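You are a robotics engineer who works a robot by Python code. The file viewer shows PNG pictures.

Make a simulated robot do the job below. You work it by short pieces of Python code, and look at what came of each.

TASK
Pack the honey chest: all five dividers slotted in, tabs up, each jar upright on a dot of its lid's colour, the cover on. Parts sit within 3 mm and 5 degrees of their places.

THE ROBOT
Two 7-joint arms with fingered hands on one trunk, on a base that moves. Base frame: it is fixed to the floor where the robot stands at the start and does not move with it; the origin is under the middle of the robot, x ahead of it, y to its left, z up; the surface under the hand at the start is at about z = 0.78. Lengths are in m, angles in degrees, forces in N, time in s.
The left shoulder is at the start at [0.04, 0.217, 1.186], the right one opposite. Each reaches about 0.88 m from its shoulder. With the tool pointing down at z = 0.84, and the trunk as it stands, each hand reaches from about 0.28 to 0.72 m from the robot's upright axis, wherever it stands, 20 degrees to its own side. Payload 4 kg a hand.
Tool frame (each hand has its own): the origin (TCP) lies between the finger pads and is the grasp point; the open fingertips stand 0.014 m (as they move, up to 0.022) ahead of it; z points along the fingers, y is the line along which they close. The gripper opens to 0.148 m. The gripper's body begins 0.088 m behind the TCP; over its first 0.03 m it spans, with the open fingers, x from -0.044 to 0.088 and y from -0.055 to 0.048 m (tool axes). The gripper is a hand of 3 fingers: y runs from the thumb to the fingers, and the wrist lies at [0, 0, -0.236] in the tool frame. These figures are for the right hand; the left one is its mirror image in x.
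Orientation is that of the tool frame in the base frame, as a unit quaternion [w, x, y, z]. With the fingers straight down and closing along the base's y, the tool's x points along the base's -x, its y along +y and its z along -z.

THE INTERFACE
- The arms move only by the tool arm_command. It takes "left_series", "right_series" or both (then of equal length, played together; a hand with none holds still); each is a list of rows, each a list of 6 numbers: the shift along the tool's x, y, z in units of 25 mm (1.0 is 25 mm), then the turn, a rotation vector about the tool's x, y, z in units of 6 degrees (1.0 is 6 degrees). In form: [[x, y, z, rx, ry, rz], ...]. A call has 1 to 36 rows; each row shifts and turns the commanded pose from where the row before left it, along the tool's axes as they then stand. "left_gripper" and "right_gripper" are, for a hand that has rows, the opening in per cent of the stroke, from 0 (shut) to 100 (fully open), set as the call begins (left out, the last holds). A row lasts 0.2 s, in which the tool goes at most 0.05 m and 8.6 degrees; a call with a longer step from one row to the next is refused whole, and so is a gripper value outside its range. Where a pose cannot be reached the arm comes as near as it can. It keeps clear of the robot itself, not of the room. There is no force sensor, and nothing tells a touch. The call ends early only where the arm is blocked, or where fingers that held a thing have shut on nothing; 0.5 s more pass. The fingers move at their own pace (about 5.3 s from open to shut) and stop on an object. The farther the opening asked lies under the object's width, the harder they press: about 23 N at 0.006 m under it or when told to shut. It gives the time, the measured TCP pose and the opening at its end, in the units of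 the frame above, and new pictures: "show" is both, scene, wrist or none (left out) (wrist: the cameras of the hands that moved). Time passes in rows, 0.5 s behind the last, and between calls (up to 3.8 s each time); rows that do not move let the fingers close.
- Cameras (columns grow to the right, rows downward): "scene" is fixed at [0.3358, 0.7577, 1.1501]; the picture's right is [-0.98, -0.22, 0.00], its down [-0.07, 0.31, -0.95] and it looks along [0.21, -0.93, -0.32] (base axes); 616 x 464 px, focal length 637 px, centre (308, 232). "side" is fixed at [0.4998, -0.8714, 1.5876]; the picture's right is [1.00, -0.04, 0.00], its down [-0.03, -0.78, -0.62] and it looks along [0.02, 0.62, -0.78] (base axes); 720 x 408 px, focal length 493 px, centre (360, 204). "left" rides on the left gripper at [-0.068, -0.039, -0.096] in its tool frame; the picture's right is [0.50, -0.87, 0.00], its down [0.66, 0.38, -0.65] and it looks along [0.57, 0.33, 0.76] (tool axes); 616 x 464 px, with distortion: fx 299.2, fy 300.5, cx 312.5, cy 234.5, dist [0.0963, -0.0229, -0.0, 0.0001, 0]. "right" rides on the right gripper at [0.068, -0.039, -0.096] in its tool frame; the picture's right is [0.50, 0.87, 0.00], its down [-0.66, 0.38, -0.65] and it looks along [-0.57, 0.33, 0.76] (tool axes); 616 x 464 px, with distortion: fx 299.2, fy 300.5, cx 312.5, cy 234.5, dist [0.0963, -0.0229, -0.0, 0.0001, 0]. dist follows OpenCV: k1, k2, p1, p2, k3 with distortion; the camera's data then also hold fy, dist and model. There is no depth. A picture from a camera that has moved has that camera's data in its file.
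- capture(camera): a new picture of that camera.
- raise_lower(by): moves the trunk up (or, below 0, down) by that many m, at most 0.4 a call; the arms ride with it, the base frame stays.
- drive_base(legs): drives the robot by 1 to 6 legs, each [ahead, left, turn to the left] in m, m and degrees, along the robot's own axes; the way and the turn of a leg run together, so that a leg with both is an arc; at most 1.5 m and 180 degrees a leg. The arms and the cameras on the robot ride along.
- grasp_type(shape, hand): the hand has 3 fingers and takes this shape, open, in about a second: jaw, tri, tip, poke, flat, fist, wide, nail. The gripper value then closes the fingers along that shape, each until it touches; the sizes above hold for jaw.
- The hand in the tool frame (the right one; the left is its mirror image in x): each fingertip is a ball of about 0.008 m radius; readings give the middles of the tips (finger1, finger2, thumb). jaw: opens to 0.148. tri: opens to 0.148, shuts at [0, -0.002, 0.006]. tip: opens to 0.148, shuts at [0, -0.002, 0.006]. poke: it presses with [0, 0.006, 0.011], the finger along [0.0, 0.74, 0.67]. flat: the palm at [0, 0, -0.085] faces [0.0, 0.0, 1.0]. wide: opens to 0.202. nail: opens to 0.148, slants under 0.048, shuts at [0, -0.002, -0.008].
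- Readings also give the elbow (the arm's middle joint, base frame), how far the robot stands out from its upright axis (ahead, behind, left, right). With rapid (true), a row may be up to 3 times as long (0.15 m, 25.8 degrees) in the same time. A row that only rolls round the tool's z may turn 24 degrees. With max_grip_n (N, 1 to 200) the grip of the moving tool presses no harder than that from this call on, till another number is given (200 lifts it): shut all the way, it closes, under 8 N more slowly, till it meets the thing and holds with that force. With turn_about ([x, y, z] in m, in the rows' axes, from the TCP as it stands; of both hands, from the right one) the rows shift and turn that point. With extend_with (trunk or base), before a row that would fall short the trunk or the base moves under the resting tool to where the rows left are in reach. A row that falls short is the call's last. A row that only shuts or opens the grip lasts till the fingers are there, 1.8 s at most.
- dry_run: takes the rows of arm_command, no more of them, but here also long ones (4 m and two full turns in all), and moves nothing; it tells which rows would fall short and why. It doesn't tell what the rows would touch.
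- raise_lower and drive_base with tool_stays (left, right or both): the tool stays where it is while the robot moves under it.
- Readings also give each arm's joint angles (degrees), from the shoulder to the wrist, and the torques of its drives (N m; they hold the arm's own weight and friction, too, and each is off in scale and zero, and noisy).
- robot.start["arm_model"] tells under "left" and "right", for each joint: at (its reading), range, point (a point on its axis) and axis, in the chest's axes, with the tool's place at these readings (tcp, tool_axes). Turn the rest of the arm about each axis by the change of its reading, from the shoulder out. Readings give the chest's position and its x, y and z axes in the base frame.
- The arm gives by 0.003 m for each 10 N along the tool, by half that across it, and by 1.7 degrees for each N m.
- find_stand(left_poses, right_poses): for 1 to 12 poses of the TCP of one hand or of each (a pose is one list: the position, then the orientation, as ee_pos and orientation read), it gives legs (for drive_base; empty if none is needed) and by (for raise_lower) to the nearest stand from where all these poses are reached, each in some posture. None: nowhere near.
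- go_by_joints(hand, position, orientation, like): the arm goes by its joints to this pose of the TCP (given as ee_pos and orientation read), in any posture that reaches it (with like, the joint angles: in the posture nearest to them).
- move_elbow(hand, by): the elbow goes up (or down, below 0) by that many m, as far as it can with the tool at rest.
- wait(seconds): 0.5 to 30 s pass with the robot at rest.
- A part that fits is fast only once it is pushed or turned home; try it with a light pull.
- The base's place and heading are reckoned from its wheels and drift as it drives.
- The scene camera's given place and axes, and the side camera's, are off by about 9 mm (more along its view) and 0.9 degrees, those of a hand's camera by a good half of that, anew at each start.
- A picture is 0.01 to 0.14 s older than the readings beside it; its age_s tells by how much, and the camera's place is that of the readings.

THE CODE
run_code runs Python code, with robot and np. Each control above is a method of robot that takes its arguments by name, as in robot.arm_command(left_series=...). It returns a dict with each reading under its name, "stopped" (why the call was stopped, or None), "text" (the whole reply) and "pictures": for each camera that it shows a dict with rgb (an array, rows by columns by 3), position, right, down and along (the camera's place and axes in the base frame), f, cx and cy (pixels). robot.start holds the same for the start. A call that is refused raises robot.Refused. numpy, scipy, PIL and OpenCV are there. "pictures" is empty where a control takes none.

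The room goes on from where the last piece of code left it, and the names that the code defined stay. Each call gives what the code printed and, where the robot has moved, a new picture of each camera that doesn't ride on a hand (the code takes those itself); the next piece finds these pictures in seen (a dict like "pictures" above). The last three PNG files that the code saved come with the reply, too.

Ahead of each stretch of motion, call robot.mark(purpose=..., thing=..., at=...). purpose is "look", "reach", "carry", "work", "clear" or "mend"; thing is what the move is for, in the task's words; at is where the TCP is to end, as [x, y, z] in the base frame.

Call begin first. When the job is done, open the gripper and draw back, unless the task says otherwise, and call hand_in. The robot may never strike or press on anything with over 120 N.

Request:
begin()

```text
The code runs in /workdir/runs/start0.
time: 0.0
left_ee_pos: [0.4524, 0.0004, 1.0948]
left_orientation: [-0.001, -0.001, 1.0, 0.001]
left_width: 0.1477
left_shape: jaw
left_fingertips: [[-0.0714, 0.0408, 0.0052], [0.0708, 0.0407, 0.0051], [0.001, -0.0823, 0.0062]]
left_joint angles: [107.7, 13.5, -87.1, 94.9, -111.7, 117.3, -46.7]
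left_joint torques: [16.7, 0.44, 6.23, -1.54, 0.08, 0.02, -0.12]
left_elbow: [0.3851, 0.273, 1.3005]
right_ee_pos: [0.3274, -0.4576, 1.0618]
right_orientation: [0.0, 0.0, 1.0, 0.0]
right_width: 0.1479
right_shape: jaw
right_fingertips: [[0.0707, 0.041, 0.007], [-0.0705, 0.0406, 0.0056], [0.0, -0.082, 0.0054]]
right_joint angles: [0.2, 127.4, -11.1, 118.4, -81.0, 76.8, 86.0]
right_joint torques: [6.57, 12.05, 4.9, -2.13, -0.06, -0.07, 0.01]
right_elbow: [0.0707, -0.5106, 1.4034]
trunk travel left (down, up): [-0.356, 0.149]
robot x, y, heading: [-0.001, 0.0031, 0.2]
stands out: [0.547, 0.276, 0.327, 0.589]
chest position: [0.0041, -0.0011, 1.1831]
chest axes: [[1.0, 0.0, -0.0037], [0.0, 1.0, 0.0018], [0.0037, -0.0018, 1.0]]
at 0 s; pictures: scene, side
```

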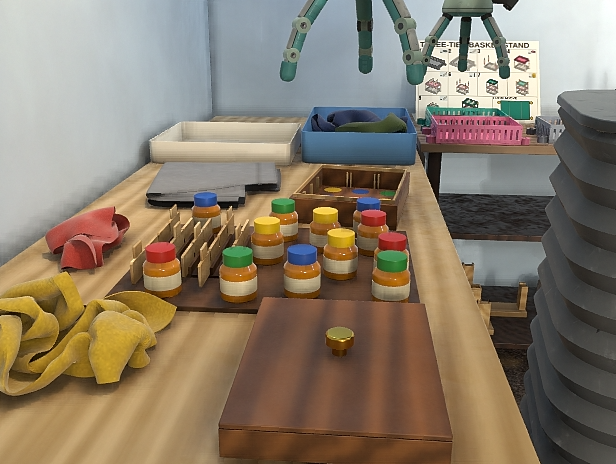

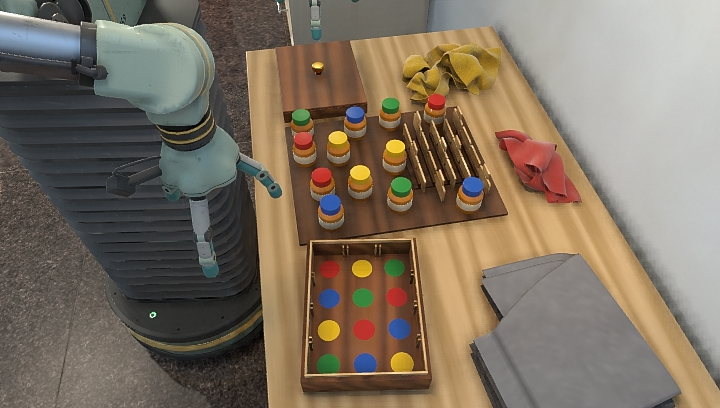

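```python
from PIL import Image
import cv2, json
print(robot.start.keys())
print(robot.start['text'])
print(robot.start['arm_model'])
P0={}
for c in ['scene','side','left','right']:
    r=robot.capture(camera=c)
    p=r['pictures'][c]; P0[c]=p
    print(c,{k:v for k,v in p.items() if k!='rgb'})
    Image.fromarray(p['rgb']).save(f'{c}0.png')
def crop(p,box,s,name):
    im=Image.fromarray(p['rgb'] if isinstance(p,dict) else p).crop(box)
    im=im.resize((int(im.width*s),int(im.height*s)),Image.BICUBIC); im.save(name)
crop(P0['side'],(270,80,530,260),5,'a.png')
Image.fromarray(P0['left']['rgb']).resize((1232,928),Image.BICUBIC).save('b.png')
Image.fromarray(P0['right']['rgb']).resize((1232,928),Image.BICUBIC).save('c.png')
```

```text
dict_keys(['stopped', 'text', 'time', 'left_ee_pos', 'left_orientation', 'left_width', 'left_shape', 'left_fingertips', 'left_joint angles', 'left_joint torques', 'left_elbow', 'right_ee_pos', 'right_orientation', 'right_width', 'right_shape', 'right_fingertips', 'right_joint angles', 'right_joint torques', 'right_elbow', 'trunk travel left (down, up)', 'robot x, y, heading', 'stands out', 'chest position', 'chest axes', 'pictures', 'arm_model'])
time: 0.0
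left_ee_pos: [0.4524, 0.0004, 1.0948]
left_orientation: [-0.001, -0.001, 1.0, 0.001]
left_width: 0.1477
left_shape: jaw
left_fingertips: [[-0.0714, 0.0408, 0.0052], [0.0708, 0.0407, 0.0051], [0.001, -0.0823, 0.0062]]
left_joint angles: [107.7, 13.5, -87.1, 94.9, -111.7, 117.3, -46.7]
left_joint torques: [16.7, 0.44, 6.23, -1.54, 0.08, 0.02, -0.12]
left_elbow: [0.3851, 0.273, 1.3005]
right_ee_pos: [0.3274, -0.4576, 1.0618]
right_orientation: [0.0, 0.0, 1.0, 0.0]
right_width: 0.1479
right_shape: jaw
right_fingertips: [[0.0707, 0.041, 0.007], [-0.0705, 0.0406, 0.0056], [0.0, -0.082, 0.0054]]
right_joint angles: [0.2, 127.4, -11.1, 118.4, -81.0, 76.8, 86.0]
right_joint torques: [6.57, 12.05, 4.9, -2.13, -0.06, -0.07, 0.01]
right_elbow: [0.0707, -0.5106, 1.4034]
trunk travel left (down, up): [-0.356, 0.149]
robot x, y, heading: [-0.001, 0.0031, 0.2]
stands out: [0.547, 0.276, 0.327, 0.589]
chest position: [0.0041, -0.0011, 1.1831]
chest axes: [[1.0, 0.0, -0.0037], [0.0, 1.0, 0.0018], [0.0037, -0.0018, 1.0]]
{'left': {'at': [107.73, 13.5, -87.05, 94.88, -111.66, 117.25, -46.68], 'range': [[-66.0, 170.0], [-23.0, 147.0], [-147.0, 147.0], [2.0, 144.0], [-164.0, 164.0], [-164.0, 164.0], [-172.0, 172.0]], 'point': [[0.0357, 0.1485, 0.0007], [0.0357, 0.2187, 0.0006], [0.137, 0.2443, 0.0333], [0.3797, 0.2749, 0.1135], [0.4192, 0.1917, 0.1313], [0.4431, 0.0052, 0.1495], [0.4435, 0.0051, 0.0945]], 'axis': [[0.0, -1.0, 0.0018], [-0.3079, 0.0017, 0.9514], [-0.9251, -0.234, -0.299], [0.3189, -0.0516, -0.9464], [-0.1266, 0.9872, -0.0965], [0.5907, 0.6315, 0.5023], [-0.0064, 0.0026, 1.0]], 'slides': [False, False, False, False, False, False, False], 'tcp': [0.4447, 0.0046, -0.0861], 'tool_axes': [[-1.0, -0.0003, -0.0064], [-0.0003, 1.0, -0.0026], [0.0064, -0.0026, -1.0]]}, 'right': {'at':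 [0.25, 127.38, -11.09, 118.35, -81.0, 76.8, 86.02], 'range': [[-66.0, 170.0], [-23.0, 147.0], [-147.0, 147.0], [2.0, 144.0], [-164.0, 164.0], [-164.0, 164.0], [-172.0, 172.0]], 'point': [[0.0357, -0.1443, 0.0012], [0.0357, -0.2145, 0.0013], [0.0351, -0.3014, 0.068], [0.0634, -0.5078, 0.2192], [0.1544, -0.5061, 0.1962], [0.3182, -0.4544, 0.1176], [0.3185, -0.4545, 0.0626]], 'axis': [[0.0, -1.0, 0.0018], [-1.0, 0.0, -0.008], [-0.0049, -0.7936, 0.6085], [0.1861, 0.5971, 0.7803], [0.867, 0.2739, -0.4164], [0.0634, 0.8627, -0.5018], [0.0065, -0.0023, -1.0]], 'slides': [False, False, False, False, False, False, False], 'tcp': [0.3197, -0.4549, -0.1181], 'tool_axes': [[-1.0, 0.0001, -0.0065], [0.0001, 1.0, -0.0023], [0.0065, -0.0023, -1.0]]}}
scene {'position': array([0.3358, 0.7577, 1.1501]), 'right': array([-0.9758, -0.2188,  0.    ]), 'down': array([-0.0696,  0.3103, -0.9481]), 'along': array([ 0.2075, -0.9251, -0.318 ]), 'f': 637.4, 'cx': 308.0, 'cy': 232.0, 'age_s': 0.081}
side {'position': array([ 0.4998, -0.8714,  1.5876]), 'right': array([ 0.9993, -0.0376,  0.    ]), 'down': array([-0.0294, -0.7809, -0.624 ]), 'along': array([ 0.0234,  0.6235, -0.7814]), 'f': 492.8, 'cx': 360.0, 'cy': 204.0, 'age_s': 0.038}
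left {'position': array([ 0.5212, -0.0374,  1.1901]), 'right': array([-5.00e-01, -8.66e-01, -8.00e-04]), 'down': array([-0.6548,  0.3775,  0.6547]), 'along': array([-0.5667,  0.3279, -0.7558]), 'f': 299.2, 'cx': 312.5, 'cy': 234.5, 'fy': 300.5, 'dist': array([ 0.0963, -0.0229, -0.    ,  0.0001,  0.    ]), 'model': 'radial', 'age_s': 0.033}
right {'position': array([ 0.2575, -0.4981,  1.1585]), 'right': array([-0.4991,  0.8666,  0.0026]), 'down': array([0.6567, 0.3763, 0.6535]), 'along': array([ 0.5654,  0.3279, -0.7568]), 'f': 299.2, 'cx': 312.5, 'cy': 234.5, 'fy': 300.5, 'dist': array([ 0.0963, -0.0229, -0.    ,  0.0001,  0.    ]), 'model': 'radial', 'age_s': 0.043}
at 0 s; pictures: a.png, b.png, c.png
```

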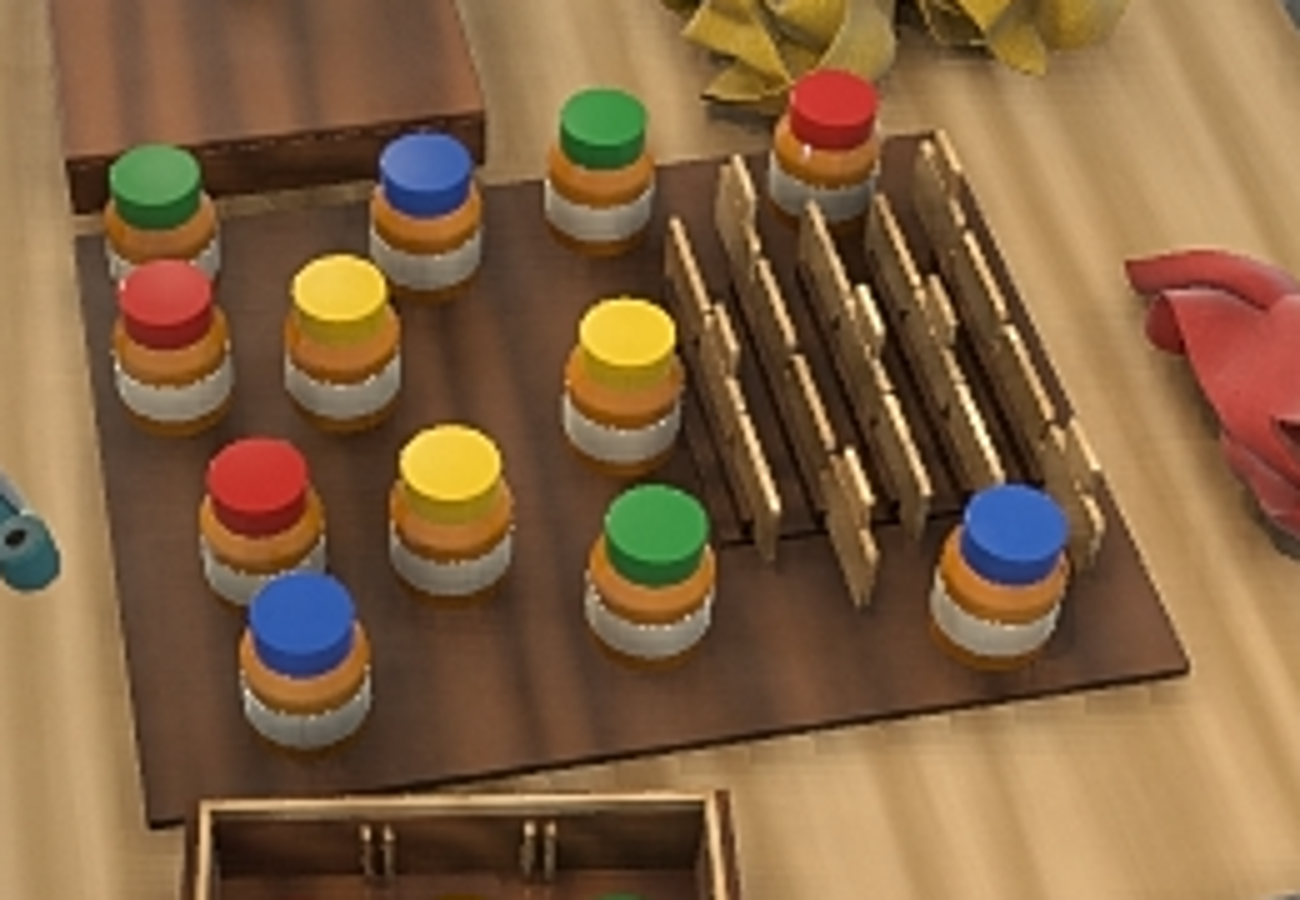

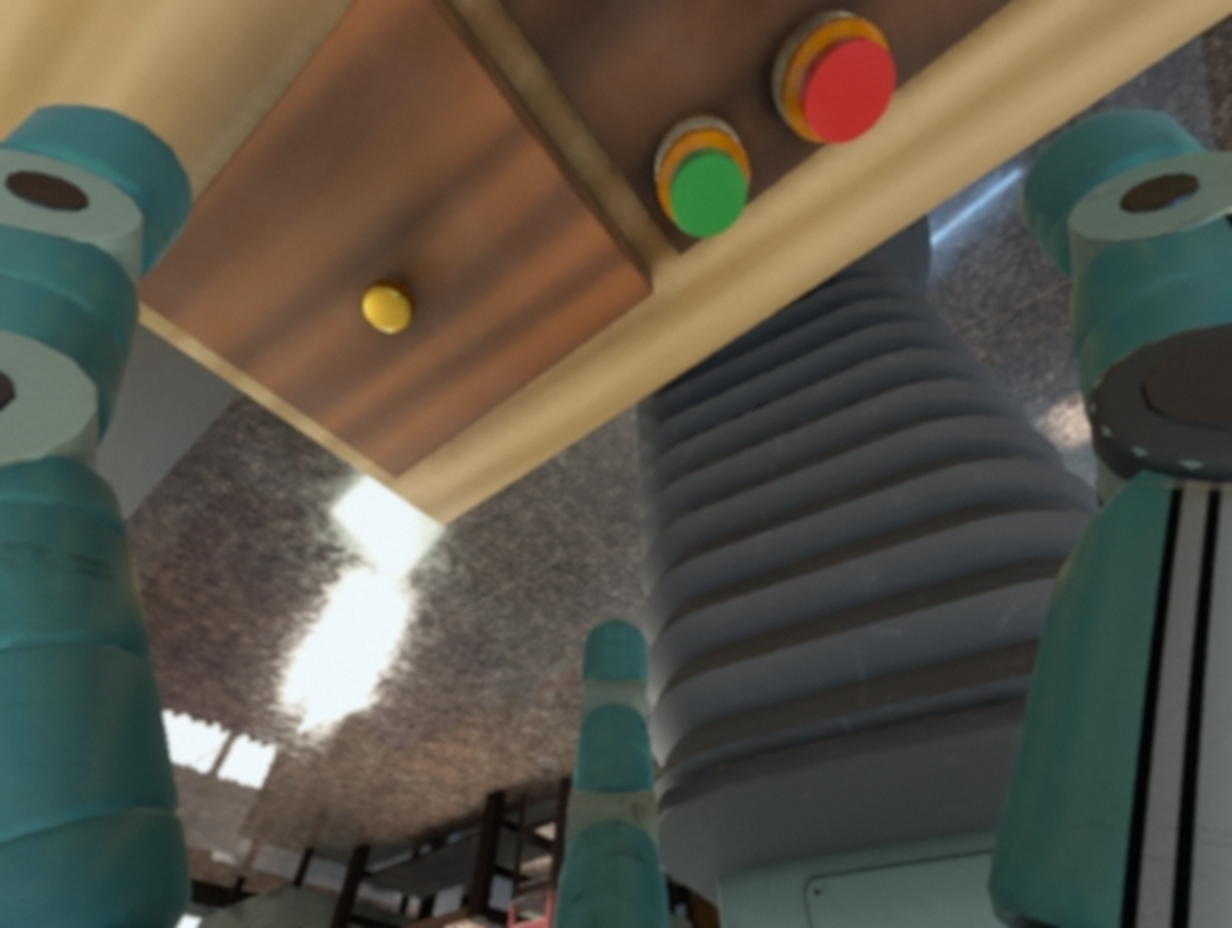

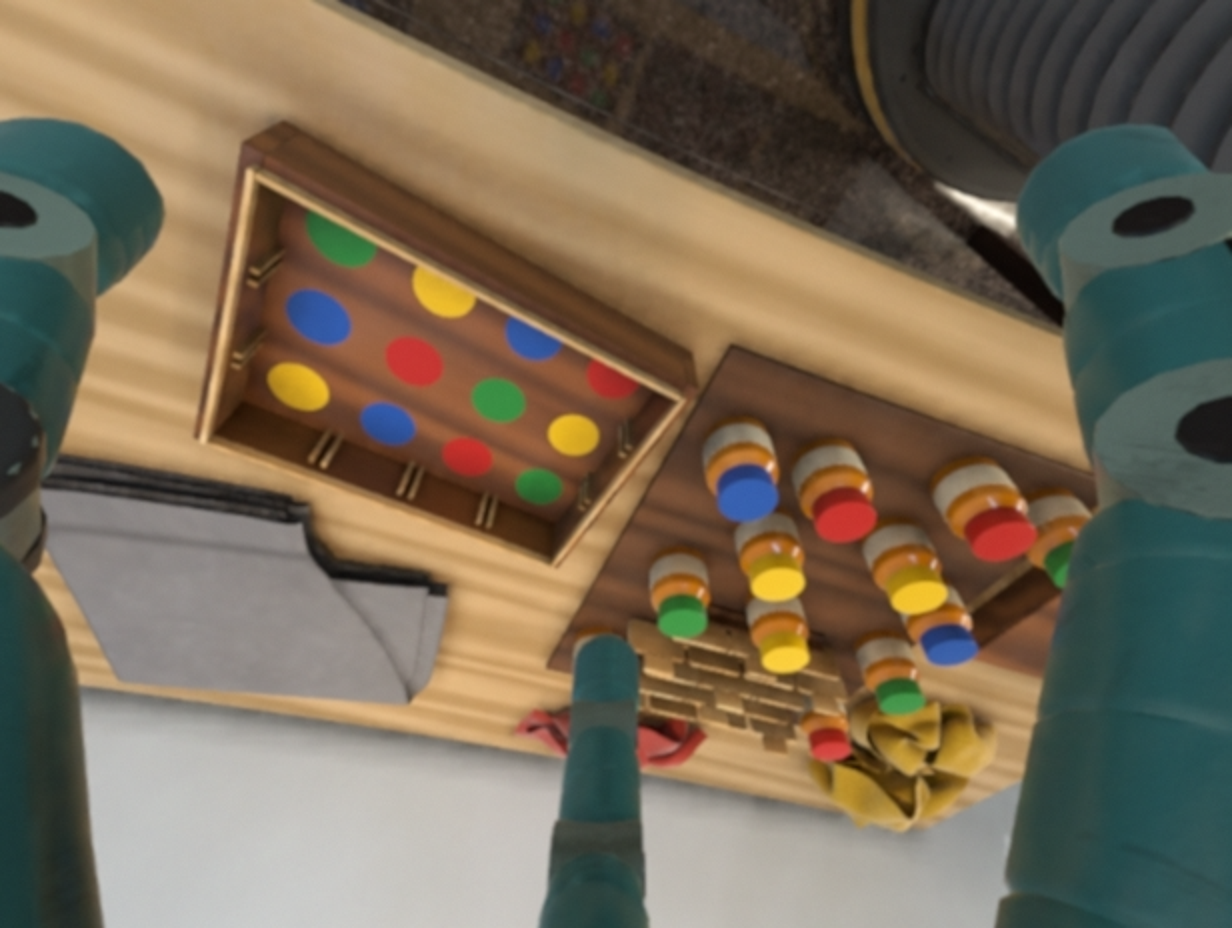

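```python
def avg(c,n=8):
    ps=[robot.capture(camera=c)['pictures'][c] for _ in range(n)]
    p=dict(ps[-1]); p['rgb']=np.clip(np.mean([q['rgb'].astype(float) for q in ps],0)+.5,0,255).astype(np.uint8)
    p['sd']=np.std([q['rgb'].astype(float) for q in ps],0).mean()
    return p
import time
t=time.time()
for c in P0: P0[c]=avg(c); print(P0[c]['sd'],P0[c]['position'])
print(time.time()-t)
crop(P0['scene'],(100,180,300,320),7,'a.png')
crop(P0['side'],(290,225,445,400),7,'b.png')
crop(P0['side'],(390,90,510,220),9,'c.png')
```

```text
0.711879694369098 [0.3358 0.7577 1.1501]
0.6903897404197322 [ 0.4998 -0.8714  1.5876]
3.842404206117664 [ 0.5212 -0.0374  1.1901]
3.007690468662831 [ 0.2575 -0.4981  1.1585]
14.271914958953857
at 0 s; pictures: a.png, b.png, c.png
```

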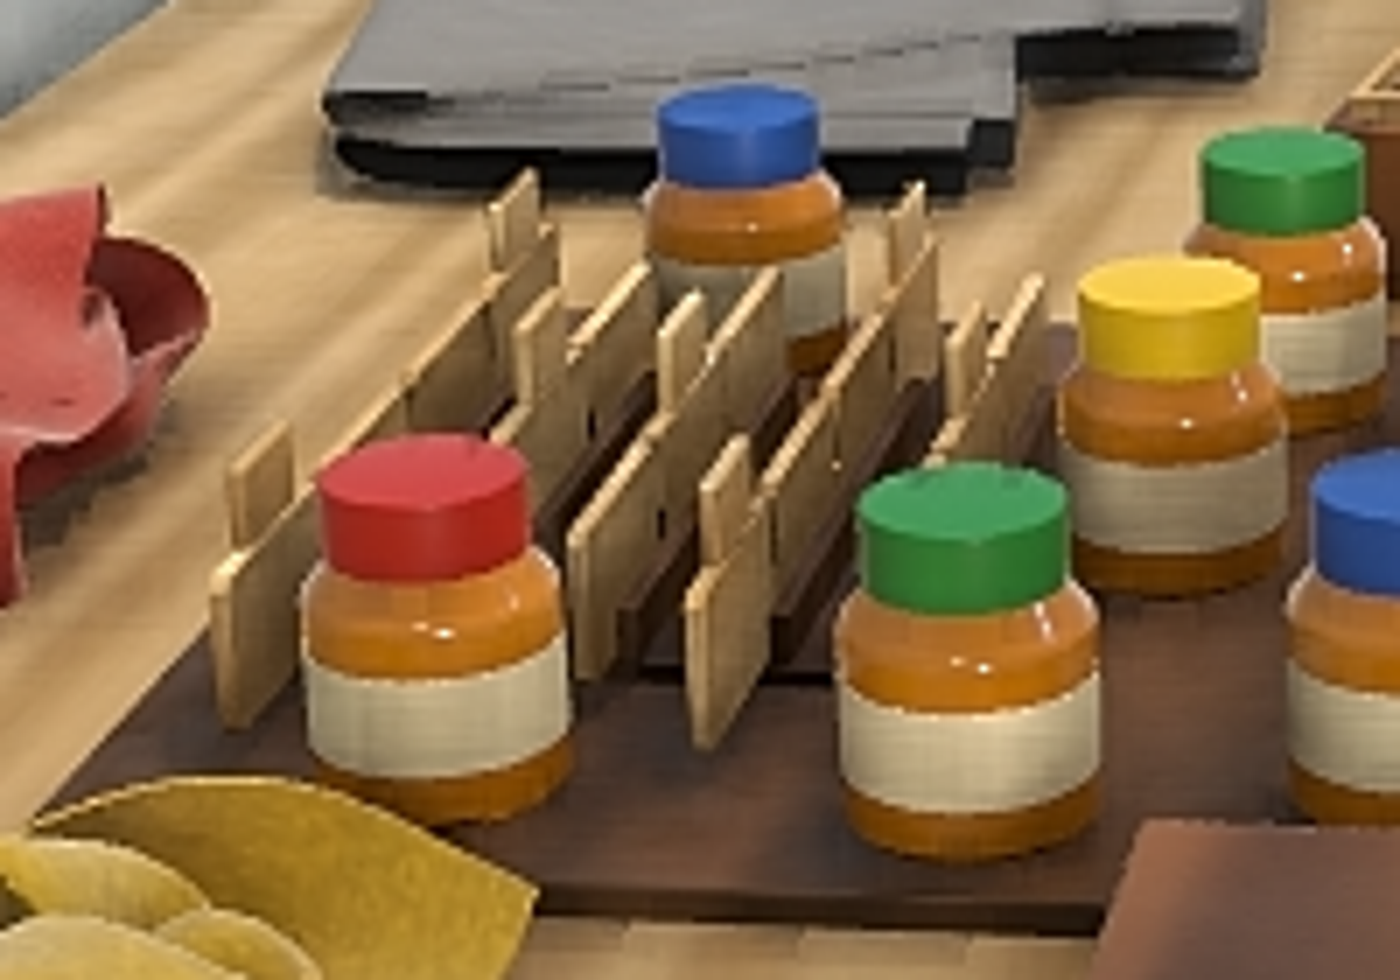

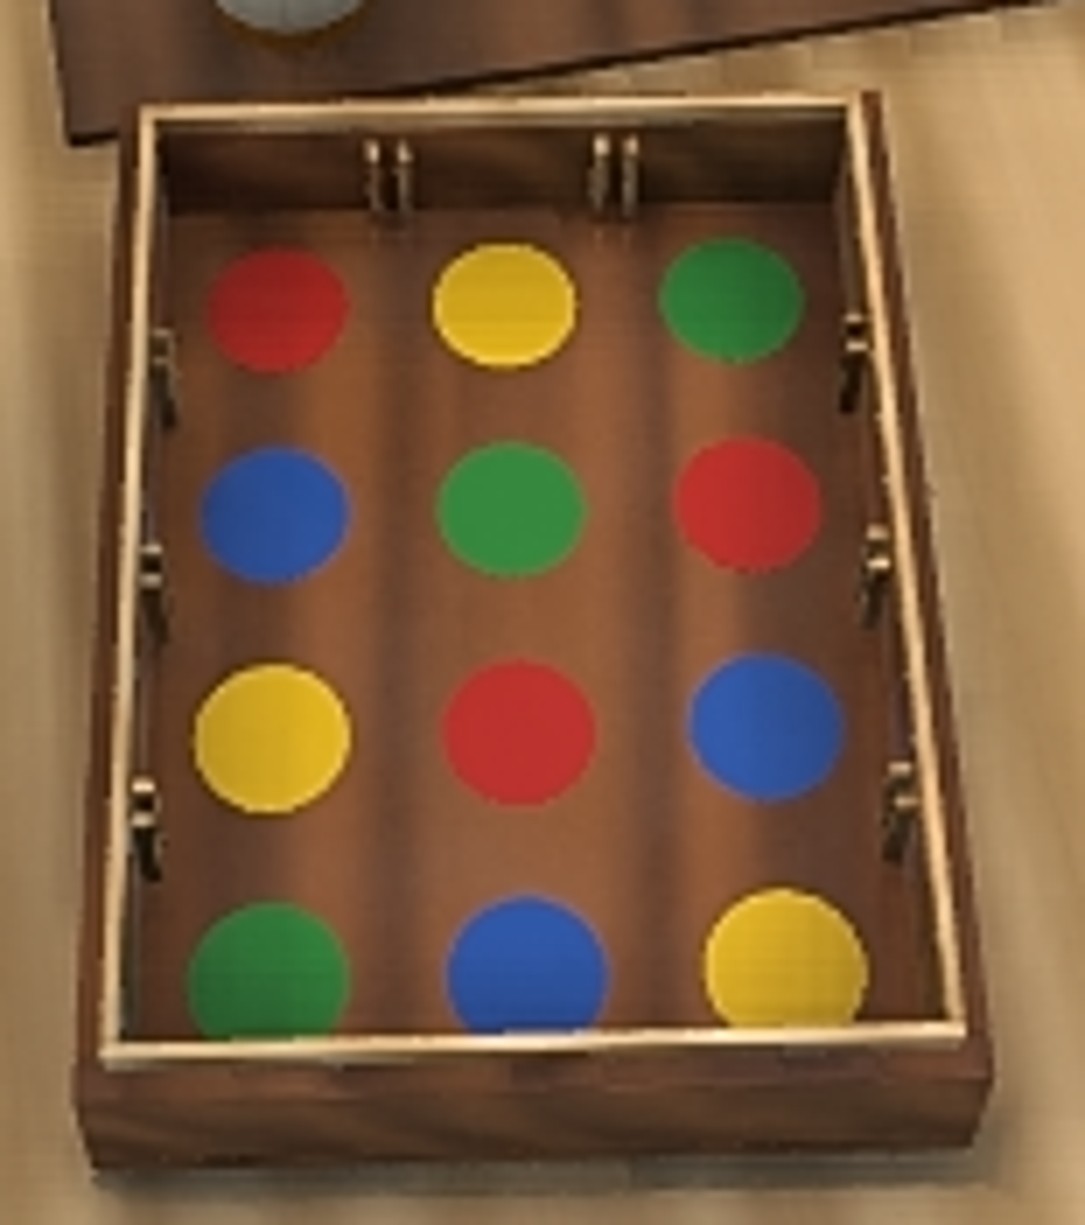

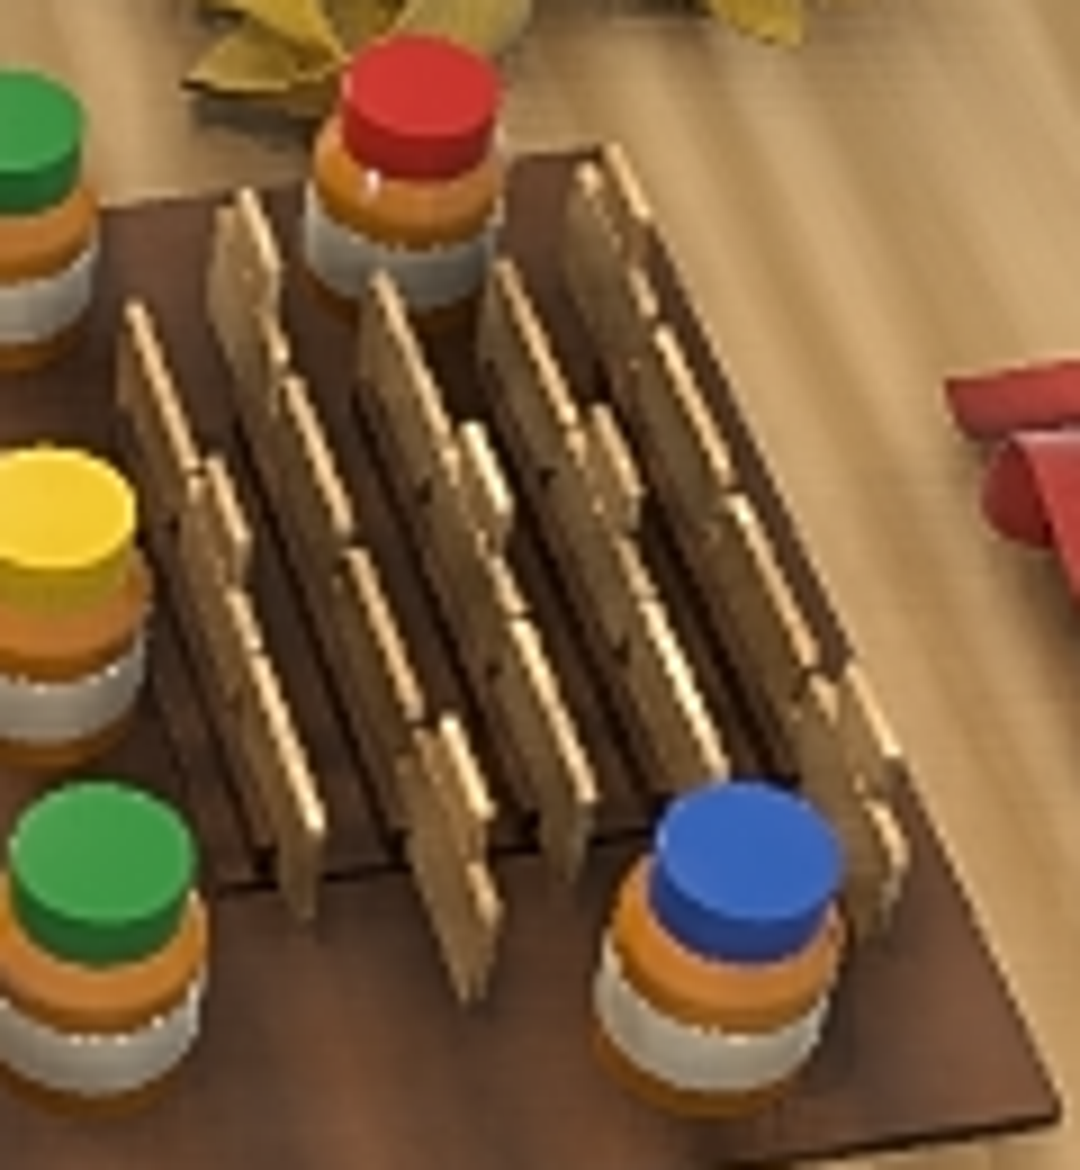

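```python
from scipy.spatial.transform import Rotation as Rot
from scipy.optimize import least_squares
from scipy import ndimage as ndi
from PIL import ImageDraw
np.set_printoptions(precision=4,suppress=True,linewidth=160)
def camR(p):
    M=np.array([p['right'],p['down'],p['along']],float).T
    U,_,V=np.linalg.svd(M); return U@V
class Cam:
    def __init__(s,p,R=None,t=None):
        s.R=camR(p) if R is None else R; s.t=np.array(p['position'],float) if t is None else t
        s.fx=p['f']; s.fy=p.get('fy',p['f']); s.cx=p['cx']; s.cy=p['cy']; s.d=p.get('dist',None); s.p=p
    def proj(s,X):
        X=np.asarray(X,float); Y=(X-s.t)@s.R
        x=Y[...,0]/Y[...,2]; y=Y[...,1]/Y[...,2]
        if s.d is not None:
            k1,k2,p1,p2,k3=s.d; r2=np.minimum(x*x+y*y,3.5); k=1+k1*r2+k2*r2*r2
            x,y=x*k+2*p1*x*y+p2*(r2+2*x*x), y*k+p1*(r2+2*y*y)+2*p2*x*y
        return np.stack([s.fx*x+s.cx,s.fy*y+s.cy],-1)
    def ray(s,uv):
        uv=np.asarray(uv,float); xd=(uv[...,0]-s.cx)/s.fx; yd=(uv[...,1]-s.cy)/s.fy
        x,y=xd,yd
        if s.d is not None:
            k1,k2,p1,p2,k3=s.d
            for _ in range(15):
                r2=x*x+y*y; k=1+k1*r2+k2*r2*r2
                x,y=(xd-2*p1*x*y-p2*(r2+2*x*x))/k,(yd-p1*(r2+2*y*y)-2*p2*x*y)/k
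        d=np.stack([x,y,np.ones_like(x)],-1)@s.R.T
        return d/np.linalg.norm(d,axis=-1,keepdims=True)
    def onz(s,uv,z):
        d=s.ray(uv); return s.t+d*((z-s.t[2])/d[...,2])[...,None]
def tri(obs):
    A=np.zeros((3,3));b=np.zeros(3)
    for c,uv in obs:
        d=c.ray(uv); M=np.eye(3)-np.outer(d,d); A+=M; b+=M@c.t
    X=np.linalg.solve(A,b); return X,[np.round(c.proj(X)-uv,1) for c,uv in obs]
def gcrop(p,box,s,name,step=10,pts=None,lines=None,gain=1):
    rgb=p['rgb'] if isinstance(p,dict) else p
    if gain!=1: rgb=(255*(rgb/255.)**(1/gain)).astype(np.uint8)
    im=Image.fromarray(rgb).crop(box); im=im.resize((int(im.width*s),int(im.height*s)),Image.BICUBIC)
    d=ImageDraw.Draw(im)
    if step:
        for u in range(-(-box[0]//step)*step,box[2],step):
            d.line([((u-box[0])*s,0),((u-box[0])*s,8)],fill='white'); d.text(((u-box[0])*s+2,8),str(u),fill='white')
            for v in range(-(-box[1]//step)*step,box[3],step):
                x,y=(u-box[0])*s,(v-box[1])*s; d.ellipse([x-1,y-1,x+1,y+1],fill='white')
        for v in range(-(-box[1]//step)*step,box[3],step):
            d.line([(0,(v-box[1])*s),(8,(v-box[1])*s)],fill='white'); d.text((10,(v-box[1])*s-4),str(v),fill='white')
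    if pts is not None:
        for q in pts:
            x,y=(q[0]-box[0])*s,(q[1]-box[1])*s; d.line([(x-4,y),(x+4,y)],fill='magenta'); d.line([(x,y-4),(x,y+4)],fill='magenta')
    if lines is not None:
        for L in lines:
            d.line([((q[0]-box[0])*s,(q[1]-box[1])*s) for q in L],fill='cyan')
    if name: im.save(name)
    return im
def blobs(p,minA=40):
    hsv=cv2.cvtColor(p['rgb'],cv2.COLOR_RGB2HSV).astype(int); H,S,V=hsv[...,0],hsv[...,1],hsv[...,2]
    ms={'R':((H<5)|(H>172))&(S>140)&(V>100),'G':(H>52)&(H<78)&(S>110)&(V>60),'B':(H>103)&(H<122)&(S>130)&(V>80),'Y':(H>21)&(H<32)&(S>170)&(V>140)}
    out=[]
    for k,m in ms.items():
        n,l,st,ce=cv2.connectedComponentsWithStats(m.astype(np.uint8))
        for i in range(1,n):
            if st[i,4]>=minA: out.append((k,ce[i]+.5,st[i]))
    return out
C0={c:Cam(P0[c]) for c in P0}
for c in ['side','scene','right','left']:
    print(c)
    for k,ce,st in blobs(P0[c],60): print(k,ce.round(1),st,C0[c].onz(ce,0.84).round(3),C0[c].onz(ce,0.787).round(3))
gcrop(P0['scene'],(270,150,430,310),8,'a.png')
gcrop(P0['right'],(80,50,360,300),5,'b.png')
gcrop(P0['right'],(280,280,460,400),8,'c.png')
```

```text
side
R [436.8 102. ] [429  95  16  14 190] [0.712 0.022 0.84 ] [0.727 0.085 0.787]
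R [537.8 167.3] [ 497  131   81   71 2224] [ 0.893 -0.192  0.84 ] [ 0.92  -0.144  0.787]
R [303.4 140.8] [294 133  18  16 235] [ 0.406 -0.095  0.84 ] [ 0.4   -0.04   0.787]
R [321.7 176.8] [312 168  19  19 291] [ 0.447 -0.201  0.84 ] [ 0.443 -0.154  0.787]
R [329.6 269.4] [320 261  20  17 265] [ 0.463 -0.42   0.84 ] [ 0.461 -0.388  0.787]
R [397.  297.2] [386 288  21  19 309] [ 0.577 -0.478  0.84 ] [ 0.582 -0.45   0.787]
R [364.  329.8] [353 320  22  20 341] [ 0.519 -0.535  0.84 ] [ 0.52  -0.511  0.787]
G [390.7 105.7] [383  99  15  14 178] [0.604 0.013 0.84 ] [0.611 0.075 0.787]
G [300.1 119.9] [293 113  16  12  76] [ 0.397 -0.028  0.84 ] [0.39  0.032 0.787]
G [401.4 186.8] [392 177  20  19 273] [ 0.606 -0.234  0.84 ] [ 0.614 -0.189  0.787]
G [394.5 267.9] [385 260  19  16 232] [ 0.578 -0.421  0.84 ] [ 0.583 -0.389  0.787]
G [363.  297.7] [353 289  20  17 261] [ 0.52  -0.477  0.84 ] [ 0.521 -0.449  0.787]
G [328.3 364.3] [318 355  21  18 310] [ 0.462 -0.589  0.84 ] [ 0.459 -0.569  0.787]
B [356.6 115.7] [347 108  16  14 146] [ 0.524 -0.019  0.84 ] [0.526 0.042 0.787]
B [472.7 186.7] [463 177  20  19 284] [ 0.749 -0.239  0.84 ] [ 0.766 -0.194  0.787]
B [330.5 204.5] [320 195  20  19 305] [ 0.465 -0.274  0.84 ] [ 0.462 -0.232  0.787]
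B [329.3 298.6] [320 290  19  17 263] [ 0.463 -0.477  0.84 ] [ 0.46  -0.449  0.787]
B [399.4 328.8] [389 319  21  19 298] [ 0.576 -0.535  0.84 ] [ 0.582 -0.511  0.787]
B [365.4 363.6] [355 354  21  18 321] [ 0.519 -0.59   0.84 ] [ 0.52  -0.57   0.787]
Y [466.5  64.1] [451  54  32  25 284] [0.806 0.164 0.84 ] [0.828 0.238 0.787]
Y [339.1 140.6] [330 133  17  15 186] [ 0.484 -0.098  0.84 ] [ 0.483 -0.043  0.787]
Y [395.5 148.9] [386 140  19  17 231] [ 0.604 -0.128  0.84 ] [ 0.611 -0.075  0.787]
Y [360.8 175.2] [351 166  19  18 243] [ 0.527 -0.2    0.84 ] [ 0.529 -0.152  0.787]
Y [362.  268.8] [353 261  18  16 237] [ 0.52 -0.42  0.84] [ 0.522 -0.389  0.787]
Y [328.9 330.5] [319 321  20  19 311] [ 0.462 -0.534  0.84 ] [ 0.46  -0.51   0.787]
Y [401.8 362.4] [392 353  20  18 300] [ 0.575 -0.59   0.84 ] [ 0.58  -0.57   0.787]
scene
R [ 83.7 228.7] [  48  208   67   42 1060] [ 0.882 -0.084  0.84 ] [ 0.975 -0.228  0.787]
R [374.  218.7] [362 212  24  14 287] [ 0.448 -0.235  0.84 ] [ 0.467 -0.404  0.787]
R [392.8 241.7] [379 233  28  17 398] [ 0.407 -0.128  0.84 ] [ 0.42  -0.28   0.787]
R [ 78.1 256.3] [ 62 241  33  28 684] [0.823 0.027 0.84 ] [ 0.906 -0.098  0.787]
R [160.6 252.6] [146 242  29  20 479] [ 0.719 -0.011  0.84 ] [ 0.784 -0.142  0.787]
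R [ 98.7 252.7] [ 93 244   9  21 122] [0.803 0.008 0.84 ] [ 0.883 -0.12   0.787]
G [283.4 206. ] [273 200  21  12 237] [ 0.611 -0.274  0.84 ] [ 0.658 -0.451  0.787]
G [237.8 257.1] [223 247  29  20 463] [ 0.608 -0.018  0.84 ] [ 0.655 -0.151  0.787]
G [392.3 261.6] [378 252  28  19 462] [ 0.4   -0.047  0.84 ] [ 0.411 -0.185  0.787]
B [410.6 127.8] [407 119   9  15  71] [ 0.453 -1.167  0.84 ] [ 0.473 -1.495  0.787]
B [205.7 199.4] [195 193  21  13 251] [ 0.759 -0.284  0.84 ] [ 0.831 -0.462  0.787]
B [368.3 204. ] [358 199  21  11 194] [ 0.469 -0.319  0.84 ] [ 0.491 -0.503  0.787]
B [302.2 254.7] [288 245  28  19 462] [ 0.524 -0.046  0.84 ] [ 0.557 -0.184  0.787]
Y [326.  216.6] [314 210  23  13 234] [ 0.527 -0.229  0.84 ] [ 0.559 -0.398  0.787]
Y [267.4 226.5] [255 220  25  14 297] [ 0.606 -0.157  0.84 ] [ 0.652 -0.313  0.787]
Y [341.4 238.5] [328 230  26  17 375] [ 0.483 -0.126  0.84 ] [ 0.508 -0.277  0.787]
Y [ 62.  290.8] [ 18 273  65  39 670] [0.778 0.137 0.84 ] [0.853 0.03  0.787]
Y [ 26.5 310.8] [  0 299  48  31 498] [0.784 0.195 0.84 ] [0.861 0.099 0.787]
Y [110.5 349.8] [  92  322   50   60 1492] [0.648 0.255 0.84 ] [0.702 0.169 0.787]
Y [  7.  343.7] [  0 327  15  34 331] [0.756 0.266 0.84 ] [0.828 0.182 0.787]
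Y [ 77.9 338.8] [ 70 334  17  11  70] [0.692 0.241 0.84 ] [0.753 0.153 0.787]
Y [ 56.7 363.6] [ 47 351  20  22 121] [0.685 0.29  0.84 ] [0.744 0.21  0.787]
right
R [207.2 180.6] [193 168  29  25 535] [ 0.485 -0.512  0.84 ] [ 0.522 -0.515  0.787]
R [304.7 191. ] [294 181  25  18 285] [ 0.438 -0.404  0.84 ] [ 0.468 -0.389  0.787]
R [233.5 228.5] [221 219  25  19 370] [ 0.54 -0.46  0.84] [ 0.587 -0.453  0.787]
R [422.  258.4] [407 245  32  26 631] [ 0.455 -0.195  0.84 ] [ 0.488 -0.145  0.787]
R [500.  267.7] [484 254  34  27 672] [ 0.412 -0.083  0.84 ] [ 0.438 -0.014  0.787]
R [331.7 373.7] [319 363  32  20 310] [ 0.834 -0.115  0.84 ] [ 0.93  -0.051  0.787]
R [415.4 373. ] [406 365  19  15 225] [0.734 0.043 0.84 ] [0.813 0.133 0.787]
G [169.5 121.3] [154 107  33  26 462] [ 0.435 -0.566  0.84 ] [ 0.465 -0.577  0.787]
G [249.2 200. ] [237 190  25  20 378] [ 0.485 -0.459  0.84 ] [ 0.523 -0.452  0.787]
G [269.5 243.3] [259 236  21  15 248] [ 0.541 -0.405  0.84 ] [ 0.588 -0.39   0.787]
G [529.7 282.5] [524 274  11  19 129] [ 0.412 -0.017  0.84 ] [0.438 0.063 0.787]
G [341.1 308.9] [329 299  24  19 340] [ 0.621 -0.229  0.84 ] [ 0.681 -0.185  0.787]
G [449.9 348.8] [440 341  21  15 253] [0.62 0.03 0.84] [0.68  0.118 0.787]
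B [159.3 158.6] [144 146  30  25 548] [ 0.484 -0.566  0.84 ] [ 0.521 -0.578  0.787]
B [265.2 170.5] [254 160  25  19 284] [ 0.437 -0.458  0.84 ] [ 0.467 -0.452  0.787]
B [193.9 212. ] [181 203  25  18 349] [ 0.539 -0.513  0.84 ] [ 0.586 -0.516  0.787]
B [373.4 247.2] [360 234  28  26 584] [ 0.472 -0.271  0.84 ] [ 0.508 -0.233  0.787]
B [474.5 322.7] [462 314  26  17 339] [ 0.532 -0.001  0.84 ] [0.577 0.082 0.787]
Y [220.7 147.8] [208 136  28  21 347] [ 0.436 -0.512  0.84 ] [ 0.466 -0.514  0.787]
Y [151.6 193.6] [139 184  24  20 332] [ 0.536 -0.565  0.84 ] [ 0.583 -0.576  0.787]
Y [286.7 217.4] [275 208  23  18 315] [ 0.486 -0.405  0.84 ] [ 0.525 -0.39   0.787]
Y [388.2 289.4] [376 279  26  20 436] [ 0.537 -0.192  0.84 ] [ 0.583 -0.141  0.787]
Y [458.3 295.9] [445 285  28  21 454] [ 0.491 -0.083  0.84 ] [ 0.53  -0.014  0.787]
Y [392.2 327.2] [381 318  23  19 360] [ 0.62  -0.116  0.84 ] [ 0.68  -0.052  0.787]
left
R [424.3  44.8] [ 401   20   48   51 1781] [ 0.415 -0.101  0.84 ] [ 0.399 -0.111  0.787]
G [353.9  97.2] [ 336   77   37   41 1183] [ 0.407 -0.024  0.84 ] [ 0.39  -0.022  0.787]
Y [193.  153.7] [183 145  21  19 217] [0.446 0.177 0.84 ] [0.435 0.209 0.787]
at 0 s; pictures: a.png, b.png, c.png
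```

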